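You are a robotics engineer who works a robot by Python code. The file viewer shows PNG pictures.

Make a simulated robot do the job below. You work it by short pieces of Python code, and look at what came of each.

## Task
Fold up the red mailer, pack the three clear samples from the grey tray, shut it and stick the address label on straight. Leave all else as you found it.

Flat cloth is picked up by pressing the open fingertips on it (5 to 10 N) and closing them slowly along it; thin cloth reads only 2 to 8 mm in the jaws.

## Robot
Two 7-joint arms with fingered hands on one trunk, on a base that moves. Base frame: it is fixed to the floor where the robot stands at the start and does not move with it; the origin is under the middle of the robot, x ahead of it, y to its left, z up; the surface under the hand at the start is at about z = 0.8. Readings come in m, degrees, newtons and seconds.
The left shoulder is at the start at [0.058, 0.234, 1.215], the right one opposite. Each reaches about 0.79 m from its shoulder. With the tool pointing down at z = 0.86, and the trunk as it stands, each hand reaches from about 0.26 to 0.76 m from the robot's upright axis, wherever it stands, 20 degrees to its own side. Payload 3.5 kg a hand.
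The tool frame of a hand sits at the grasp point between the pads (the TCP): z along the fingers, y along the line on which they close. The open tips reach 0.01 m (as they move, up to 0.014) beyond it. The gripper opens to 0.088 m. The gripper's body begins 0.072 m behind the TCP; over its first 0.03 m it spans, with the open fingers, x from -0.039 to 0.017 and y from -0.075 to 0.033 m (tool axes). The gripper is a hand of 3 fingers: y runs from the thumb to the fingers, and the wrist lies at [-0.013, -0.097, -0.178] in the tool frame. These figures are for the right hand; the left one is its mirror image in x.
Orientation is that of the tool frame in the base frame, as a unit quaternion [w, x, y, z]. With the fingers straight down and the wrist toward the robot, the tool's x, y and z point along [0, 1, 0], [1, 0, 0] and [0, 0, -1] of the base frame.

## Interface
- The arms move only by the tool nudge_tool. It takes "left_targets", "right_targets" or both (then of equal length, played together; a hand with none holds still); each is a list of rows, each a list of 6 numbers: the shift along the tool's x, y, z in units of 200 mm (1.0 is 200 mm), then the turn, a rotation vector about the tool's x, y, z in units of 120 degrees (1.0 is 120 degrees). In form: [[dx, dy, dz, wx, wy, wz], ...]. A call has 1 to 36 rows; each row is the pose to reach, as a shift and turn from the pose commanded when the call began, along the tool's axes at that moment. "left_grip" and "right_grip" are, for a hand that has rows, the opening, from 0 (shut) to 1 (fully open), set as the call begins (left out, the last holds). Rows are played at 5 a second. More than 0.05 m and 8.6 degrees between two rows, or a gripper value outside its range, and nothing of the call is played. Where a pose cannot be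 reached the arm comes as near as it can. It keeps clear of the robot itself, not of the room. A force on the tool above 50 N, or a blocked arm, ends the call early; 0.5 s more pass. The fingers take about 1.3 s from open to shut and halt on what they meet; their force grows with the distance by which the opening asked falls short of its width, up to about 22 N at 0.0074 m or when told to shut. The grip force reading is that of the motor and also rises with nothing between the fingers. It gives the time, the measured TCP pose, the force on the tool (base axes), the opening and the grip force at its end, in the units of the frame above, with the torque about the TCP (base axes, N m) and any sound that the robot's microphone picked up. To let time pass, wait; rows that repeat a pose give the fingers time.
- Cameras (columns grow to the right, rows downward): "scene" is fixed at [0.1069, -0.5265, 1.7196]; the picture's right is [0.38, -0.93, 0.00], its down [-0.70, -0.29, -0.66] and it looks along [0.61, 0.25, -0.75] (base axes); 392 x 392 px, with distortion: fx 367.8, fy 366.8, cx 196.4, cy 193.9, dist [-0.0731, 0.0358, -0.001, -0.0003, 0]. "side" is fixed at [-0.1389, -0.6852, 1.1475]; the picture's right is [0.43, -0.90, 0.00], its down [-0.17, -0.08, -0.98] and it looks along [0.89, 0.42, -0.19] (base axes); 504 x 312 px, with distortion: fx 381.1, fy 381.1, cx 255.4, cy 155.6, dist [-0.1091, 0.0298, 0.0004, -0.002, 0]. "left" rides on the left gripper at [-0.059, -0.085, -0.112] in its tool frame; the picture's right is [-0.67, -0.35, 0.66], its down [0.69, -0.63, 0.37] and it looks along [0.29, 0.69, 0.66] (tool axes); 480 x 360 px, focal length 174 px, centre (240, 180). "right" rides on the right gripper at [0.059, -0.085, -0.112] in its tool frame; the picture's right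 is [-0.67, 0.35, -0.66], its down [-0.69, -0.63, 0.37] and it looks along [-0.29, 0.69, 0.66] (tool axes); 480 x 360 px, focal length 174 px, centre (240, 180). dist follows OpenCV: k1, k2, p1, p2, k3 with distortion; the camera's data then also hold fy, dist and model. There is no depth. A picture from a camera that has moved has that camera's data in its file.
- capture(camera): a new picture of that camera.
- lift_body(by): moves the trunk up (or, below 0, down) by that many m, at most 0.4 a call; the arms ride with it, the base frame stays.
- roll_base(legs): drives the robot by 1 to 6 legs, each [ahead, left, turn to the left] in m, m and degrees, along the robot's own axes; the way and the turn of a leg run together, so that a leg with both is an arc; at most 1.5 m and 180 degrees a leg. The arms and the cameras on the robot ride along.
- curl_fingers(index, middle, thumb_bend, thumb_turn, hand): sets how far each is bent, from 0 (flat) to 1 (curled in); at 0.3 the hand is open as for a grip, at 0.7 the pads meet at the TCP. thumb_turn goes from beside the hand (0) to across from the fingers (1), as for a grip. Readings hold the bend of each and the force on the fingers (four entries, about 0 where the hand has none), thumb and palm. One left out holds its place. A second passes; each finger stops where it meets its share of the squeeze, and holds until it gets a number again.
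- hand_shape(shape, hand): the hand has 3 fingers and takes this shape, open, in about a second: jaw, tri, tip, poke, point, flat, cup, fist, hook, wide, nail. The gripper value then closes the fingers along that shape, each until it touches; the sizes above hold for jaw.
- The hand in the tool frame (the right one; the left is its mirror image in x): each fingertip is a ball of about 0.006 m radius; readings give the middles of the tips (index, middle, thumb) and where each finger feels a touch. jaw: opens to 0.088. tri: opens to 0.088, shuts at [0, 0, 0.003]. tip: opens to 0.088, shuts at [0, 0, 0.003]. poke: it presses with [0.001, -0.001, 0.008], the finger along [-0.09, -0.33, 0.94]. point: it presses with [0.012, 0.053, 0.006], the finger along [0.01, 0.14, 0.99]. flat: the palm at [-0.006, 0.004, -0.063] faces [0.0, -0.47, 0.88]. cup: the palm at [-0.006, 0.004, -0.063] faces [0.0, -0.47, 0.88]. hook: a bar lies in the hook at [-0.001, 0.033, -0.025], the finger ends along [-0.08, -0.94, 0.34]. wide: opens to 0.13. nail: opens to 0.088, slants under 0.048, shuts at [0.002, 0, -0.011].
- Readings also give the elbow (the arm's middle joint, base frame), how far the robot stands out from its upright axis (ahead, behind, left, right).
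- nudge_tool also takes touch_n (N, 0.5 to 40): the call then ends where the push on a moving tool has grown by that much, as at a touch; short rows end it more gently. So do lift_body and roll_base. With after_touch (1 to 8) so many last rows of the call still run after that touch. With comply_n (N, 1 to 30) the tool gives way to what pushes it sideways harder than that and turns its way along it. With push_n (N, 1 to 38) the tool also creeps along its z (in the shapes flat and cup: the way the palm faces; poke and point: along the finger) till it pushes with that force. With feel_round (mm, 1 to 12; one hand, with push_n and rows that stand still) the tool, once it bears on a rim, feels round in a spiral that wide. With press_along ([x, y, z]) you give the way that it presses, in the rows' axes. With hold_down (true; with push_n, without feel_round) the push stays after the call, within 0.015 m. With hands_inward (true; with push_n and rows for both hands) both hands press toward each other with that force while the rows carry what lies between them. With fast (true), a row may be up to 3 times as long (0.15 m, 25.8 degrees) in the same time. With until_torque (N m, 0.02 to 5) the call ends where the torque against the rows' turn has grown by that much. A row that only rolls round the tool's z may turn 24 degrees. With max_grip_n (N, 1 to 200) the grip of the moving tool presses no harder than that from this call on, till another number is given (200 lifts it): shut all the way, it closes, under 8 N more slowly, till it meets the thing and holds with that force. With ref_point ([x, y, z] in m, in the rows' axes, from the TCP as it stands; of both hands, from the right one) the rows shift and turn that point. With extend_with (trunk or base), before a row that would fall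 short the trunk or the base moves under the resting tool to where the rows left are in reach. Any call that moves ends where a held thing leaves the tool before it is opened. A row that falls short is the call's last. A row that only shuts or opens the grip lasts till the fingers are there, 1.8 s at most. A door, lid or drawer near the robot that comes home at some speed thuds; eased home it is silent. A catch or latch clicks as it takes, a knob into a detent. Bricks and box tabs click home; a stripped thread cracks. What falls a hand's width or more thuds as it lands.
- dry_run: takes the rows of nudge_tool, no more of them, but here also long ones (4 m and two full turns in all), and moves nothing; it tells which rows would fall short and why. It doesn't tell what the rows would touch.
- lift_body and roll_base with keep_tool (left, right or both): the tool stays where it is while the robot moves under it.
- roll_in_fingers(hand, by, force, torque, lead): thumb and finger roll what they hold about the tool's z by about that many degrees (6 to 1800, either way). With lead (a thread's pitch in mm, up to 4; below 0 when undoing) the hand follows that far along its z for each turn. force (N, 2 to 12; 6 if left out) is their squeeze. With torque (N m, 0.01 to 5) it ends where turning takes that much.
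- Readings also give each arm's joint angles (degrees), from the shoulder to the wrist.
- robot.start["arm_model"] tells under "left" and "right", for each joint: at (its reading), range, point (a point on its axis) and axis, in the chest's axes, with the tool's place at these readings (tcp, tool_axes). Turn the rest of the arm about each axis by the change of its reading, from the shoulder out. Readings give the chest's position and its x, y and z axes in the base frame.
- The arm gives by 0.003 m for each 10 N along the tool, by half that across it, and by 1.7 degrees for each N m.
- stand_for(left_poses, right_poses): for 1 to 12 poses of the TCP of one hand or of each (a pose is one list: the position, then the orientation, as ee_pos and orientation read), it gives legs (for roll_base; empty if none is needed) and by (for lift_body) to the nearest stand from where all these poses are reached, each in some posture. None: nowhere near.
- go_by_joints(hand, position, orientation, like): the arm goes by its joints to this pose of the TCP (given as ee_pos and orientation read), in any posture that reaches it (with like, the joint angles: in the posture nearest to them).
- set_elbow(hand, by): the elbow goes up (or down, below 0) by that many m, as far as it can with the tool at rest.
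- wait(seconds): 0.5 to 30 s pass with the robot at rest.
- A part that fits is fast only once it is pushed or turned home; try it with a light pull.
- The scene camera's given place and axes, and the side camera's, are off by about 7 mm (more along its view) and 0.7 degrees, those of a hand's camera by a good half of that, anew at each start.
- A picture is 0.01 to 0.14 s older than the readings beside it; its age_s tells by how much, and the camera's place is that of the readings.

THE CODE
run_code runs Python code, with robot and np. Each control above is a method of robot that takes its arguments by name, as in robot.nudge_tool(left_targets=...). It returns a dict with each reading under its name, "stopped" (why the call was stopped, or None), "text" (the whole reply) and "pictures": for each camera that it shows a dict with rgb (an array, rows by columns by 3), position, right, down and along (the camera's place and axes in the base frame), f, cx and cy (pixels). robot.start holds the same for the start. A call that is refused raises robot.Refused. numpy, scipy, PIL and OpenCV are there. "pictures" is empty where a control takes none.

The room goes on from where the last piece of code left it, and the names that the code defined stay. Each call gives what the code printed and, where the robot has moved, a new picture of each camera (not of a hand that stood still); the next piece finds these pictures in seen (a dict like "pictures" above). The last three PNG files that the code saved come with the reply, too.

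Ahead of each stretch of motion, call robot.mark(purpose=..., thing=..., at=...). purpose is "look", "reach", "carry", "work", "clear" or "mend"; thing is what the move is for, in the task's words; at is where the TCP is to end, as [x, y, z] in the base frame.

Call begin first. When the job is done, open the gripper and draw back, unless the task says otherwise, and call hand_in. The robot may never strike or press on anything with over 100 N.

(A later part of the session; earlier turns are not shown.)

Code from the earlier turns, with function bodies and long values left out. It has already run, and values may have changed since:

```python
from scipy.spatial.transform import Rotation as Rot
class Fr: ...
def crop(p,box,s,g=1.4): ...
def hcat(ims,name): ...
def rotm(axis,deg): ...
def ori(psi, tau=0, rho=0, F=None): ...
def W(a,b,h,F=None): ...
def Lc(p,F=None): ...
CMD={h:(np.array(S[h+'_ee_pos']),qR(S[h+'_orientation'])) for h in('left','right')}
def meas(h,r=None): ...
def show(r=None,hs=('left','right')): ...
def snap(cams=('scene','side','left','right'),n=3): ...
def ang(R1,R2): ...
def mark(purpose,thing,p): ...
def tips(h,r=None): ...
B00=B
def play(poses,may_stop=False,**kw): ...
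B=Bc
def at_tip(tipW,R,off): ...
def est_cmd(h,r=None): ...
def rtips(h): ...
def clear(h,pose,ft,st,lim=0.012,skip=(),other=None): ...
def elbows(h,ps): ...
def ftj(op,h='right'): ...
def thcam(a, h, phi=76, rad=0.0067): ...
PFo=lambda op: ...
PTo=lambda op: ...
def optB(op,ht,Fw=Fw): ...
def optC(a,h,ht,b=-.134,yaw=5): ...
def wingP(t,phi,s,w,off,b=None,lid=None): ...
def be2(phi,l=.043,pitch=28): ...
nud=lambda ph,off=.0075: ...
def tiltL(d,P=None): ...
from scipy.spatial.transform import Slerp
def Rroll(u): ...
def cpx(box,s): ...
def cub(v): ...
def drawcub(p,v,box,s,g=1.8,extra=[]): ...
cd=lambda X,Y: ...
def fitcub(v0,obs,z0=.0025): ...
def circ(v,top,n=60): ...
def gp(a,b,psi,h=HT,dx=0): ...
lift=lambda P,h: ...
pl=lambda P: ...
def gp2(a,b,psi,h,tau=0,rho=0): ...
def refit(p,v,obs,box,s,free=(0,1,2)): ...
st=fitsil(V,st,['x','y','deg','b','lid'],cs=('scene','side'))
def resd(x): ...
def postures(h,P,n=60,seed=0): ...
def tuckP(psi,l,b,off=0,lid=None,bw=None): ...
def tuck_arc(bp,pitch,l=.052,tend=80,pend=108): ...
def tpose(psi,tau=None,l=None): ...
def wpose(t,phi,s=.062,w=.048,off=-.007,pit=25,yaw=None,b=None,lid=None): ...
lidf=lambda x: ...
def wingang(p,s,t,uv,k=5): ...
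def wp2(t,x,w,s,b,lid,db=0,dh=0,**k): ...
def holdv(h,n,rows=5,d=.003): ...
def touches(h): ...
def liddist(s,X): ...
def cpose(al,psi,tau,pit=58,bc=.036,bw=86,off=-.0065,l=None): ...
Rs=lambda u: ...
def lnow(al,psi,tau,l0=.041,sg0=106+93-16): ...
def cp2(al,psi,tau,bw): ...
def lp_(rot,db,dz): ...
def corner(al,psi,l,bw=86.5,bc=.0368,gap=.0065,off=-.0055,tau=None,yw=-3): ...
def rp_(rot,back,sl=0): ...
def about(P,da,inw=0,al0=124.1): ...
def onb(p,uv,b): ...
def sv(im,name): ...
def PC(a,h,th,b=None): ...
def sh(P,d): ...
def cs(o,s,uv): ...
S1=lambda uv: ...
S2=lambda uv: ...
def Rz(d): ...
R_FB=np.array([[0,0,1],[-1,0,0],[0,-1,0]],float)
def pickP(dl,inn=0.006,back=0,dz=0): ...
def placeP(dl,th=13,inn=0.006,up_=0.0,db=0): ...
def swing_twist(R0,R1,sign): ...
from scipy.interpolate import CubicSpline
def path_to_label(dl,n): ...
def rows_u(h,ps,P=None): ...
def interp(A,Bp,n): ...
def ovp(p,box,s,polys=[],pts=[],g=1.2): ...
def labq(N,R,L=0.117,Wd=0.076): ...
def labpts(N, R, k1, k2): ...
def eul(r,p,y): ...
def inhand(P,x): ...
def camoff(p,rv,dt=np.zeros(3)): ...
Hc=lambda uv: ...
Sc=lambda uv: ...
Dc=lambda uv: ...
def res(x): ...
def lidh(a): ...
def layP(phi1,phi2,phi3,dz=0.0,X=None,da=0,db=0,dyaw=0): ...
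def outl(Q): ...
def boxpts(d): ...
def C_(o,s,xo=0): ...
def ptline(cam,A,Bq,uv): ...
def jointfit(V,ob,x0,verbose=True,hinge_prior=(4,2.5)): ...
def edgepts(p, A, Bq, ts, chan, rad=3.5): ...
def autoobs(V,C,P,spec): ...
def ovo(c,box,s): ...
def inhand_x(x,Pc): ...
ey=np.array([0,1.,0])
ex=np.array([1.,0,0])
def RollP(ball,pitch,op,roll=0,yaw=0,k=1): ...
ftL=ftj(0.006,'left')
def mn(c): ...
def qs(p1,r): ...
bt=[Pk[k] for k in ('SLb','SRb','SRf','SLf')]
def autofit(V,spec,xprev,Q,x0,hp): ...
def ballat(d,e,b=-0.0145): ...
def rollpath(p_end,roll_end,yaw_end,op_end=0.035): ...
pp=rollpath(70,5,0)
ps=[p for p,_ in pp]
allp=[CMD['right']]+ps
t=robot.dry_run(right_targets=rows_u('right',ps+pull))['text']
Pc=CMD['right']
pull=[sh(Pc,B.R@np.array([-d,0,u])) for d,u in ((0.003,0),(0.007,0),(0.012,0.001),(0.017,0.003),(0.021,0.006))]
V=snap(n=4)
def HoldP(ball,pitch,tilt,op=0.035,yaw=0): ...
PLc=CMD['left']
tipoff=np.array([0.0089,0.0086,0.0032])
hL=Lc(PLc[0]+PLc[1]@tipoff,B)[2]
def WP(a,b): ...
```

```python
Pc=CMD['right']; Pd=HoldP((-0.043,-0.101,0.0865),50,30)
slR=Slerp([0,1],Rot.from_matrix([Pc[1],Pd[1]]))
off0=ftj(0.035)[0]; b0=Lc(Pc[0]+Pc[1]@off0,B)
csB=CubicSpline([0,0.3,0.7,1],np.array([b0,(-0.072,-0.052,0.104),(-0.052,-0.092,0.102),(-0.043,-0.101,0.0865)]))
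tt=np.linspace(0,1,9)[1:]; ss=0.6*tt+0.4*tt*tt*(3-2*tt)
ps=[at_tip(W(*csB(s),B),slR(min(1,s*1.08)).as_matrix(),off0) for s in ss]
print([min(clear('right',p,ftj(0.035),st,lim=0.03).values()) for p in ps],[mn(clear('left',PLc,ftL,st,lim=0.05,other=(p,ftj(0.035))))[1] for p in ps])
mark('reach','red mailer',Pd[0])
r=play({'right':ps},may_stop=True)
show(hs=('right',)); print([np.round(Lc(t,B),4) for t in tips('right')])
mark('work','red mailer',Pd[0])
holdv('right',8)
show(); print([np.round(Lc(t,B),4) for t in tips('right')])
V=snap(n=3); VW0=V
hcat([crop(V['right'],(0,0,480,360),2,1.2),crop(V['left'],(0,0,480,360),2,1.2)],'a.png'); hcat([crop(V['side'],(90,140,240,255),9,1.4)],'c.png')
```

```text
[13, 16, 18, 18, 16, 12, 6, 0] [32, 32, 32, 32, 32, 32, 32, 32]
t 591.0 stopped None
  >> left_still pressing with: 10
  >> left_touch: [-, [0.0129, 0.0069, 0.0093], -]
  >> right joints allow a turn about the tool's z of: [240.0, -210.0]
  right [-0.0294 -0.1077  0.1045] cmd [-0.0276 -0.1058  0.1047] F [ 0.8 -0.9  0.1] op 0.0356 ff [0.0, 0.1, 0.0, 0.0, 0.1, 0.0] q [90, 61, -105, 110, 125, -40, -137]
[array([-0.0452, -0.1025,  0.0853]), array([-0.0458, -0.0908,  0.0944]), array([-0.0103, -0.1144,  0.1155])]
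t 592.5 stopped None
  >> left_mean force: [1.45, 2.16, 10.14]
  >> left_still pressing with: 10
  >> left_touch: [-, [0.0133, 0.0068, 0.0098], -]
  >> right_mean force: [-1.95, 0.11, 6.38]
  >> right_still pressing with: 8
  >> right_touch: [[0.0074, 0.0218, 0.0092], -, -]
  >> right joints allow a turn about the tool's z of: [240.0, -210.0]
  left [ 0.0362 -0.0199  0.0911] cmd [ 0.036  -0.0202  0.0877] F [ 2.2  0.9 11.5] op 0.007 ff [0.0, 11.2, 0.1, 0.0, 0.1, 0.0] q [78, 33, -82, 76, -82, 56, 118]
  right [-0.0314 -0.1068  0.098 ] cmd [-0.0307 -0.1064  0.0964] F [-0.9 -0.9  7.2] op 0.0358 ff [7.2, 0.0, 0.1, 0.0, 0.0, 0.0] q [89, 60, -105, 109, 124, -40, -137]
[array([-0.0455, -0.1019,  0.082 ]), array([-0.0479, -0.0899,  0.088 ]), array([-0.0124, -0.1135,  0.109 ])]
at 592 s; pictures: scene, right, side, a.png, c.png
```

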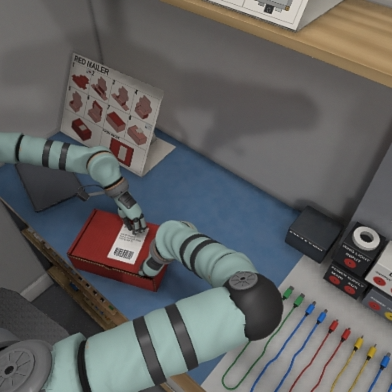

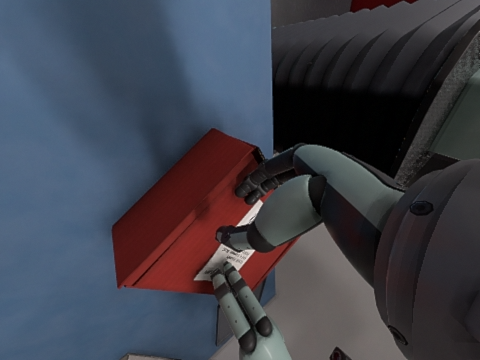

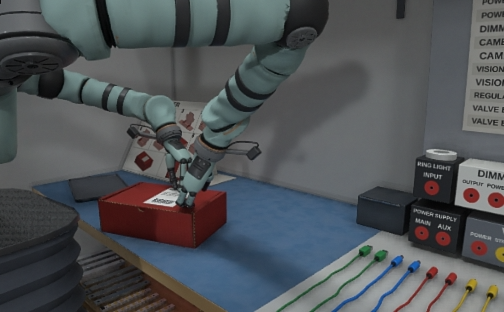

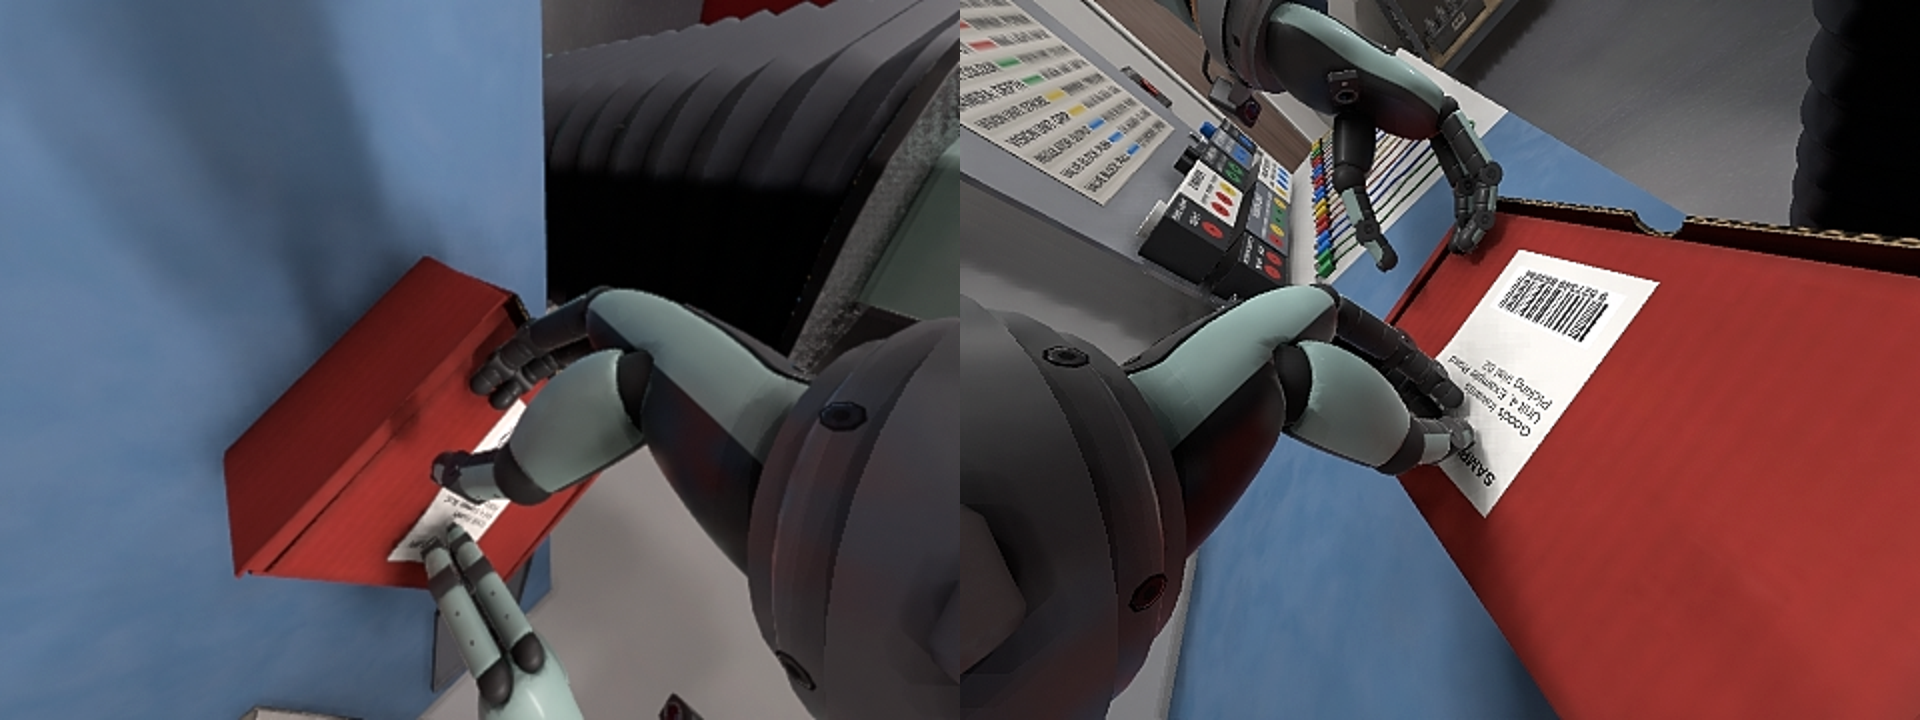

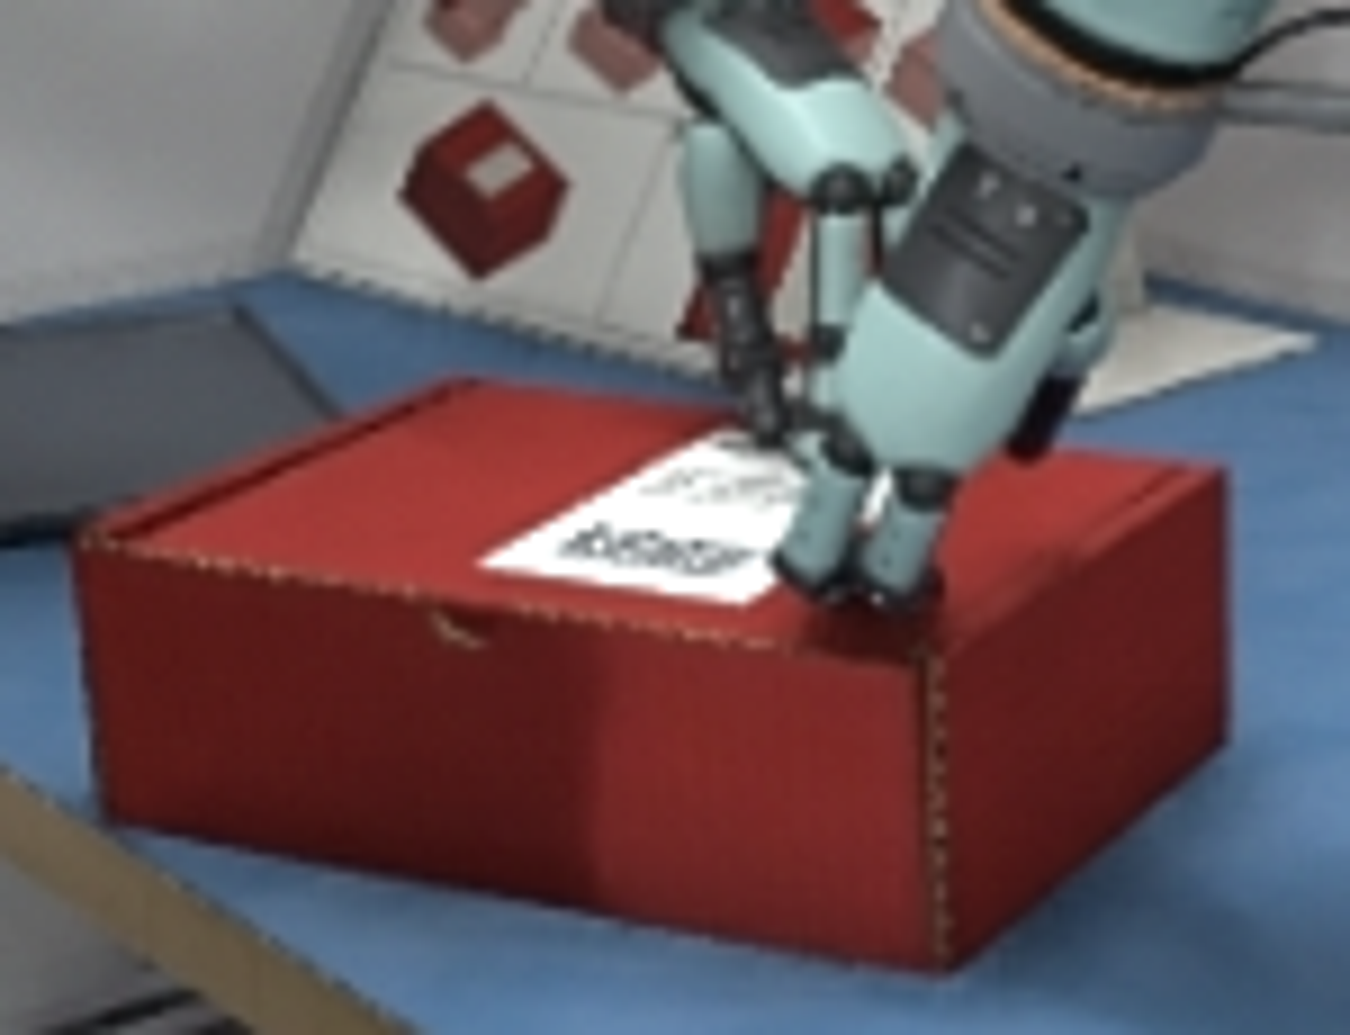

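```python
CMD['left']=est_cmd('left'); PLc=CMD['left']
c0=Lc(PLc[0]+PLc[1]@tipoff,B); hL=c0[2]; print(c0)
def WP(a,b): return at_tip(W(a,b,hL-(c0[0]-a)*0.021,B),PLc[1],tipoff)
pa=[float(x) for x in PLc[1].T@np.array([0,0,-1.])]
pts=[(0.037,-0.028),(0.029,-0.025),(0.019,-0.022),(0.008,-0.021),(-0.004,-0.021),(-0.016,-0.021),(-0.027,-0.021),(-0.037,-0.021),(-0.044,-0.021),(-0.047,-0.021)]
ps=[WP(*p) for p in pts]
mark('work','address label',ps[-1][0])
r=play({'left':ps},push_n=8,press_along=pa,hold_down=True,may_stop=True)
show(); print([np.round(Lc(t,B),4) for t in tips('left')])
V=snap(n=3); VW1=V
hcat([crop(V['right'],(0,0,480,360),2,1.2),crop(V['left'],(0,0,480,360),2,1.2)],'a.png')
hcat([ovp(V['scene'],(55,185,195,305),7,[bt],[]),ovp(V['side'],(90,140,240,255),6,[bt],[])],'c.png')
```

```text
[ 0.0417 -0.0307  0.0837]
t 595.0 stopped None
  >> left_still pressing with: 8
  >> left_touch: [-, [0.0129, 0.007, 0.0087], -]
  >> right_still pressing with: 8
  >> right_touch: [[0.0083, 0.0248, 0.0101], -, -]
  >> left joints allow a turn about the tool's z of: [140.0, -10.0]
  left [-0.0547 -0.0095  0.0868] cmd [-0.0547 -0.0095  0.0868] F [ 1.3 -0.   3.8] op 0.0074 ff [0.0, 4.1, 0.0, 0.0, 0.0, 0.0] q [78, 39, -87, 99, -95, 45, 145]
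  right [-0.0285 -0.1084  0.1015] cmd [-0.0307 -0.1064  0.0964] F [1.1 0.1 7.5] op 0.0357 ff [7.6, 0.0, 0.0, 0.0, 0.1, 0.1] q [89, 61, -105, 109, 124, -40, -137]
[array([-0.0628, -0.0171,  0.0827]), array([-0.0484, -0.0208,  0.0823]), array([-0.0516,  0.0005,  0.0842])]
at 595 s; pictures: scene, left, side, a.png, c.png
```

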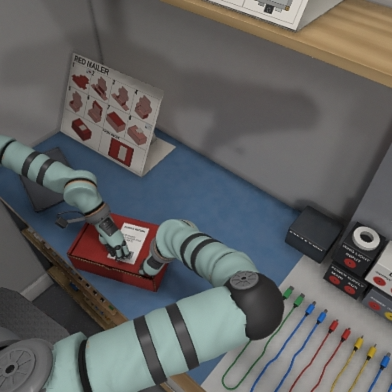

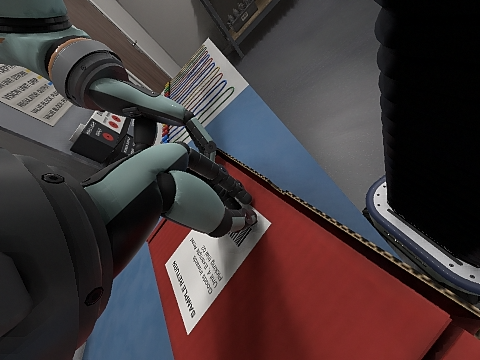

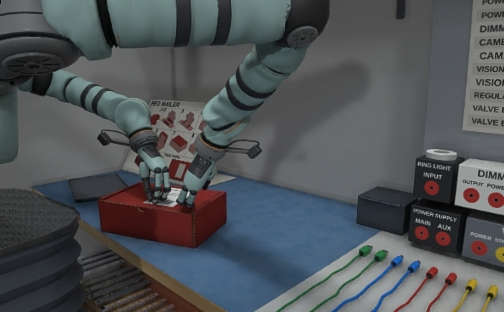

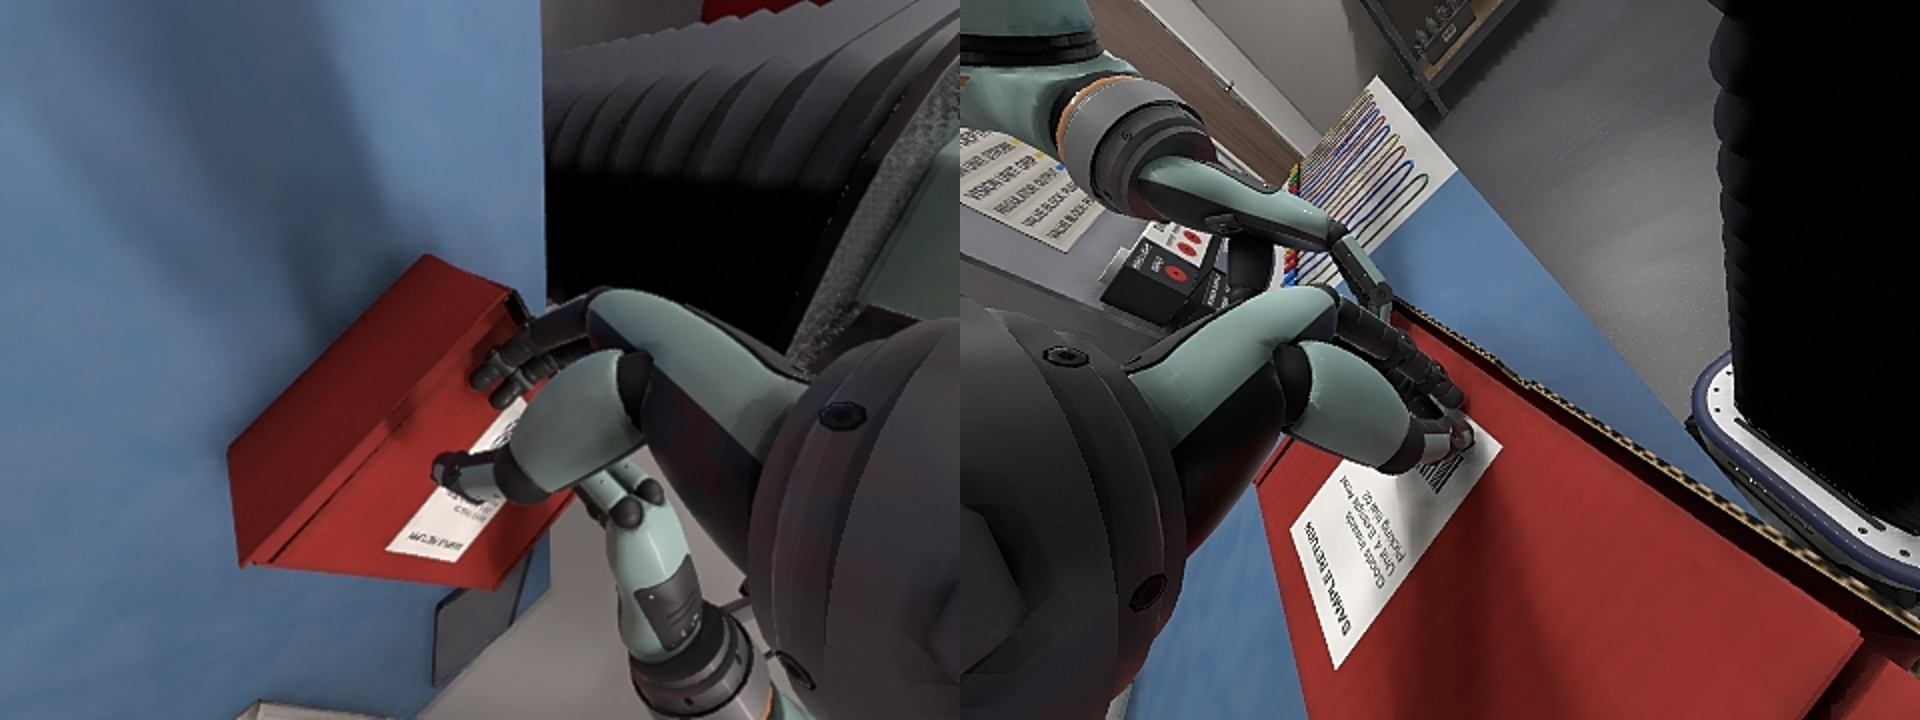

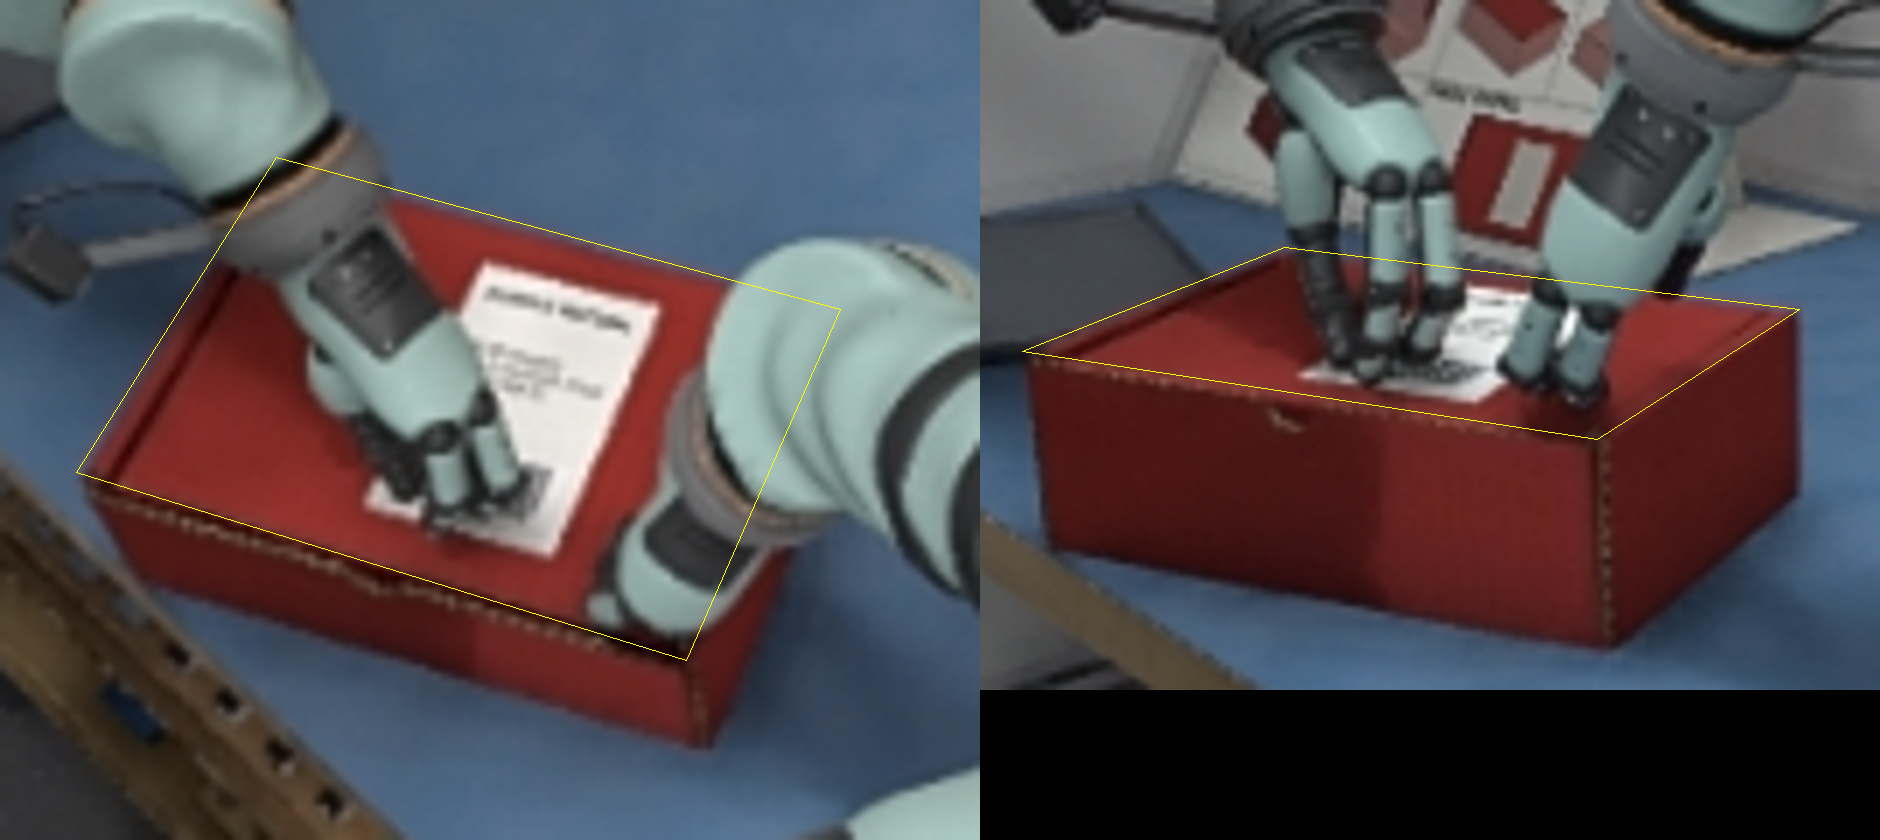

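```python
CMD['left']=est_cmd('left'); PLc=CMD['left']
c0=Lc(PLc[0]+PLc[1]@tipoff,B); hL=c0[2]; print(c0)
def WP(a,b): return at_tip(W(a,b,hL-(c0[0]-a)*0.021,B),PLc[1],tipoff)
pa=[float(x) for x in PLc[1].T@np.array([0,0,-1.])]
key=np.array([c0[:2],(-0.047,-0.006),(-0.044,0.002),(-0.035,0.005),(0.036,0.005),(0.044,0.002),(0.047,-0.006),(0.047,-0.033),(0.044,-0.041),(0.036,-0.044),(-0.046,-0.043)])
sl=np.r_[0,np.cumsum(np.linalg.norm(np.diff(key,axis=0),axis=1))]; n=27
u=np.linspace(0,1,n+1)[1:]; u=u-0.35*np.sin(2*np.pi*u)/(2*np.pi)*0.6
pts=np.c_[np.interp(u*sl[-1],sl,key[:,0]),np.interp(u*sl[-1],sl,key[:,1])]
ps=[WP(*p) for p in pts]; ps+= [ps[-1]]
PRn=meas('right')
print(round(sl[-1],3),min((mn({k:v for k,v in clear('left',p,ftL,st,lim=0.05,other=(PRn,ftj(0.035))).items() if 'other' in k}) or ('',99))[1] for p in ps))
mark('work','address label',ps[-1][0])
r=play({'left':ps},push_n=9,press_along=pa,may_stop=True)
show(); print([np.round(Lc(t,B),4) for t in tips('left')])
V=snap(n=3); VW2=V
hcat([crop(V['right'],(0,0,480,360),2,1.2),crop(V['left'],(0,0,480,360),2,1.2)],'a.png')
hcat([ovp(V['scene'],(55,185,195,305),7,[bt],[]),ovp(V['side'],(90,140,240,255),6,[bt],[])],'c.png')
```

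```text
[-0.0489 -0.0201  0.0817]
0.246 15
t 600.9 stopped None
  >> left_touch: [-, [0.0126, 0.0074, 0.0098], -]
  >> right_still pressing with: 8
  >> right_touch: [[0.0081, 0.0257, 0.0099], -, -]
  >> left joints allow a turn about the tool's z of: [130.0, -10.0]
  left [-0.0506 -0.0338  0.0877] cmd [-0.0506 -0.0338  0.0877] F [ 2.  -0.2  4.9] op 0.0048 ff [0.0, 5.9, 0.0, 0.1, 0.1, 0.0] q [80, 35, -87, 95, -93, 45, 144]
  right [-0.0289 -0.1079  0.1016] cmd [-0.0307 -0.1064  0.0964] F [-0.2  1.3  8.9] op 0.0368 ff [7.8, 0.1, 0.0, 0.0, 0.1, 0.1] q [89, 61, -105, 109, 125, -40, -137]
[array([-0.0587, -0.0414,  0.0836]), array([-0.0443, -0.0451,  0.0832]), array([-0.048 , -0.025 ,  0.0844])]
at 601 s; pictures: scene, left, side, a.png, c.png
```

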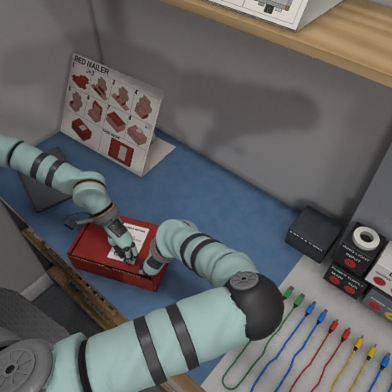

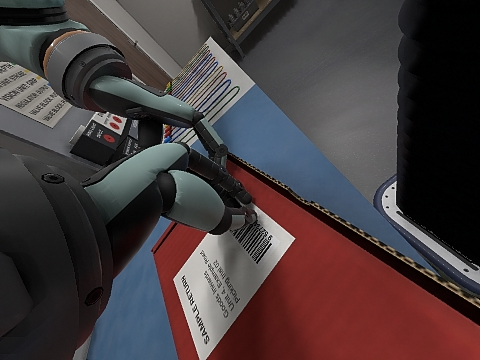

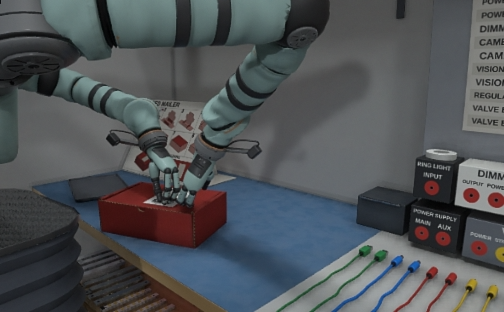

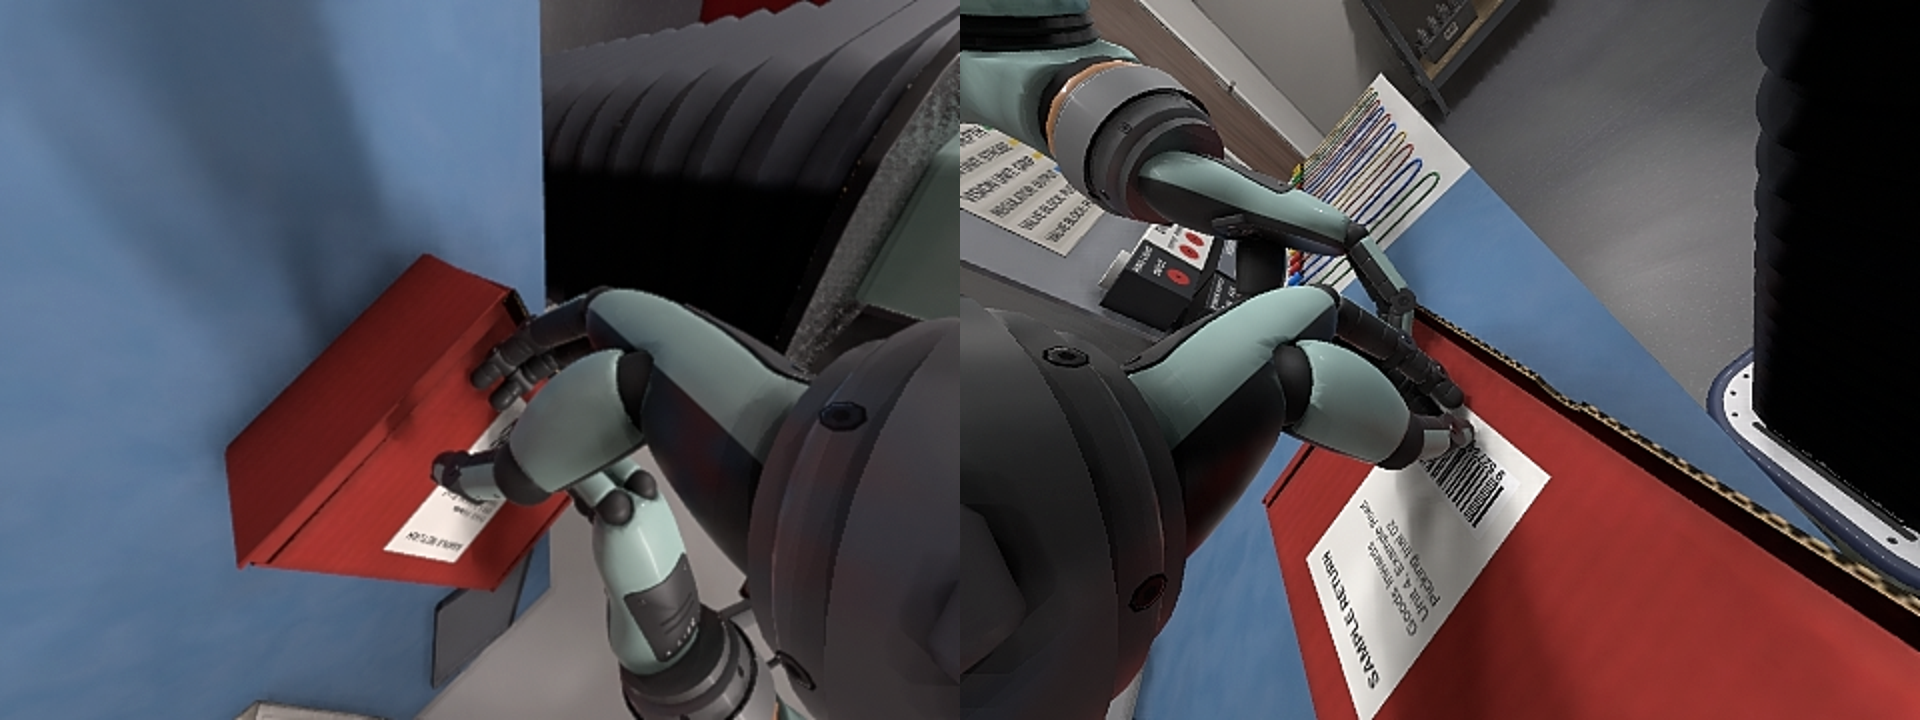

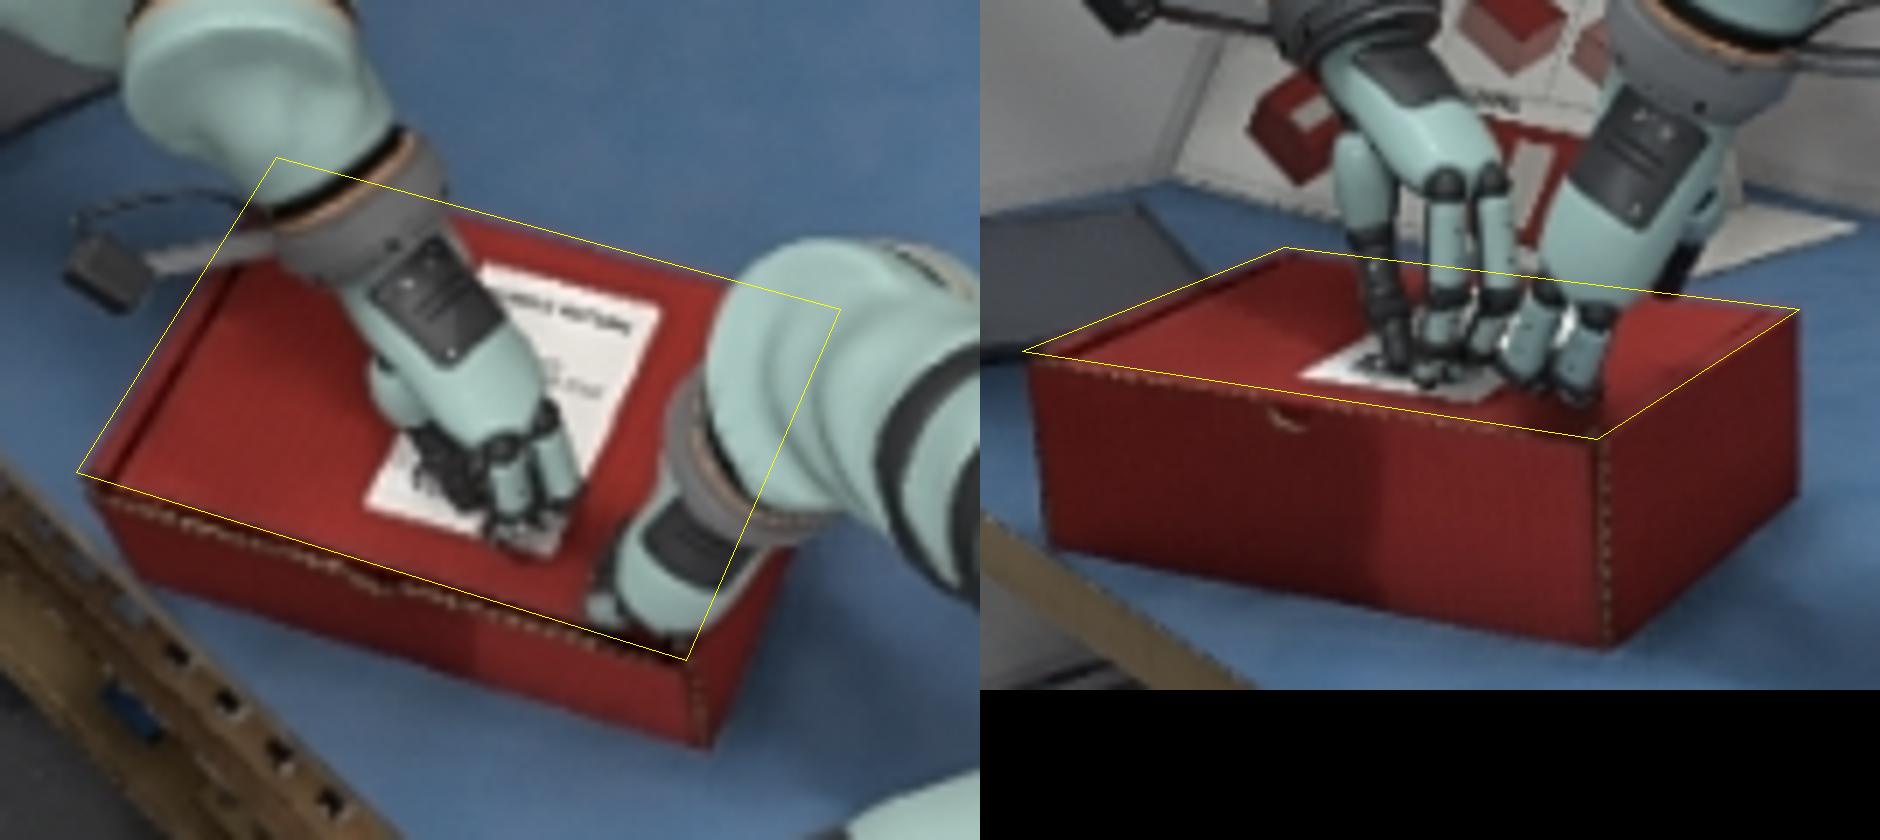

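```python
CMD['left']=est_cmd('left'); CMD['right']=est_cmd('right')
PL0,PR0=CMD['left'],CMD['right']
l0,r0=Lc(PL0[0],B),Lc(PR0[0],B)
PLe=(W(-0.045,0.215,0.205,B),ori(-72,12,0,B))
PRe=(W(-0.055,-0.265,0.190,B),B.R@Rz(-12)@rotm(ex,24)@rotm(ey,38)@R_FB)
csL=CubicSpline([0,0.14,0.45,1],np.array([l0,l0+[0,0.010,0.036],(-0.05,0.06,0.178),Lc(PLe[0],B)]))
csR=CubicSpline([0,0.18,0.5,1],np.array([r0,r0+[0.002,-0.012,0.034],(-0.035,-0.168,0.170),Lc(PRe[0],B)]))
slL=Slerp([0,1],Rot.from_matrix([PL0[1],PLe[1]])); slR=Slerp([0,1],Rot.from_matrix([PR0[1],PRe[1]]))
ss=np.array([0.05,0.11,0.19,0.29,0.40,0.52,0.64,0.75,0.85,0.93,0.98,1.0]); sr=np.clip((ss-0.08)/0.92,0,1)
psL=[(W(*csL(s),B),slL(t).as_matrix()) for s,t in zip(ss,sr)]; psR=[(W(*csR(s),B),slR(t).as_matrix()) for s,t in zip(ss,sr)]
opl=np.minimum(0.088,0.006+0.0135*np.arange(1,13)); opr=np.minimum(0.088,0.036+0.0135*np.arange(1,13))
print([min(list(clear('left',p,ftj(o,'left'),st,lim=0.06,other=(q,ftj(o2))).values())+[99]) for p,o,q,o2 in zip(psL,opl,psR,opr)])
print([min(list(clear('right',p,ftj(o),st,lim=0.06).values())+[99]) for p,o in zip(psR,opr)])
print(max(np.linalg.norm(psL[i+1][0]-psL[i][0]) for i in range(11)), Lc(PLe[0],B00),Lc(PRe[0],B00))
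t=robot.dry_run(right_targets=rows_u('right',psR),left_targets=rows_u('left',psL))['text']; print(t)
print(np.round(elbows('left',psL)[-1][1]),np.round(elbows('right',psR)[-1][1]), Lc(elbows('left',psL)[-1][0],B00))
```

```text
[9, 25, 42, 99, 99, 99, 99, 99, 99, 99, 99, 99]
[1, 9, 18, 27, 39, 56, 99, 99, 99, 99, 99, 99]
0.04441563785228942 [-0.1763  0.2302  0.205 ] [-0.0208 -0.2241  0.19  ]
every row is in reach
left fingertips at the last pose, as now bent (base frame): [[0.481, 0.071, 1.003], [0.493, 0.076, 1.004], [0.478, 0.089, 1.0]]
right fingertips at the last pose, as now bent (base frame): [[0.494, -0.392, 0.969], [0.496, -0.378, 0.975], [0.522, -0.407, 1.006]]
[  33.   94.  -38.  140. -104.   34.  171.] [  98.   91. -110.  121.  116.  -41. -130.] [-0.4429  0.543   0.4214]
at 601 s; pictures: scene, side
```

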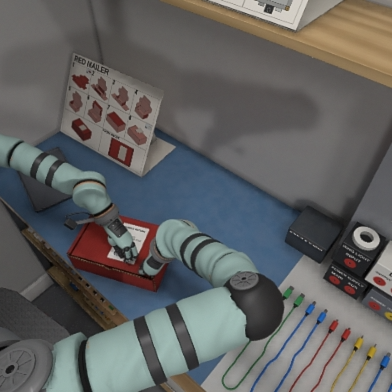

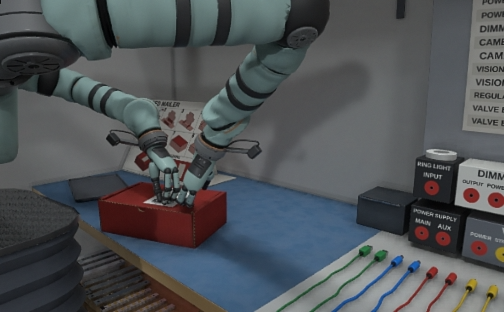

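```python
PLe=(W(0.020,0.200,0.205,B),ori(-74,10,0,B))
csL=CubicSpline([0,0.14,0.45,1],np.array([l0,l0+[0.002,0.010,0.036],(-0.028,0.055,0.178),Lc(PLe[0],B)]))
csR=CubicSpline([0,0.14,0.5,1],np.array([r0,r0+[0.006,-0.010,0.036],(-0.030,-0.168,0.178),Lc(PRe[0],B)]))
slL=Slerp([0,1],Rot.from_matrix([PL0[1],PLe[1]]))
psL=[(W(*csL(s),B),slL(t).as_matrix()) for s,t in zip(ss,sr)]; psR=[(W(*csR(s),B),slR(t).as_matrix()) for s,t in zip(ss,sr)]
print([min(list(clear('right',p,ftj(o),st,lim=0.06).values())+[99]) for p,o in zip(psR,opr)])
el=elbows('left',psL)[-1]; print(np.round(el[1]),Lc(el[0],B00))
t=robot.dry_run(right_targets=rows_u('right',psR),left_targets=rows_u('left',psL))['text']; print(t)
assert t.startswith('every row') and Lc(el[0],B00)[1]<0.56
mark('clear','red mailer',PRe[0])
r=play({'left':psL,'right':psR},left_grip=1.0,right_grip=1.0,may_stop=True)
show()
V=snap(n=6); VF=V
hcat([crop(V['right'],(0,0,480,360),2,1.2),crop(V['left'],(0,0,480,360),2,1.2)],'a.png')
hcat([crop(V['scene'],(55,185,195,305),7),crop(V['side'],(90,140,240,255),6)],'b.png')
hcat([crop(V['scene'],(0,0,392,392),2),crop(V['side'],(0,0,504,312),2)],'c.png')
```

```text
[5, 16, 27, 38, 49, 99, 99, 99, 99, 99, 99, 99]
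[ 72.  90. -78. 126. -87.  30. 157.] [-0.3811  0.5275  0.4501]
every row is in reach
left fingertips at the last pose, as now bent (base frame): [[0.546, 0.061, 1.002], [0.559, 0.066, 1.003], [0.544, 0.079, 1.0]]
right fingertips at the last pose, as now bent (base frame): [[0.494, -0.392, 0.969], [0.496, -0.378, 0.975], [0.522, -0.407, 1.006]]
t 604.2 stopped None
  >> left joints allow a turn about the tool's z of: [0.0, 0.0]
  >> right joints allow a turn about the tool's z of: [40.0, -200.0]
  left [0.0228 0.2015 0.2055] cmd [0.02  0.2   0.205] F [ 0.3  0.6 -0.1] op 0.0824 ff [0.0, 0.0, 0.0, 0.0, 0.0, 0.0] q [69, 90, -75, 126, -86, 32, 155]
  right [-0.0557 -0.2643  0.1893] cmd [-0.055 -0.265  0.19 ] F [ 0.1 -0.1  0.5] op 0.087 ff [0.0, 0.1, 0.0, 0.1, 0.0, 0.1] q [96, 91, -108, 122, 114, -42, -128]
at 604 s; pictures: scene, right, left, side, a.png, b.png, c.png
```

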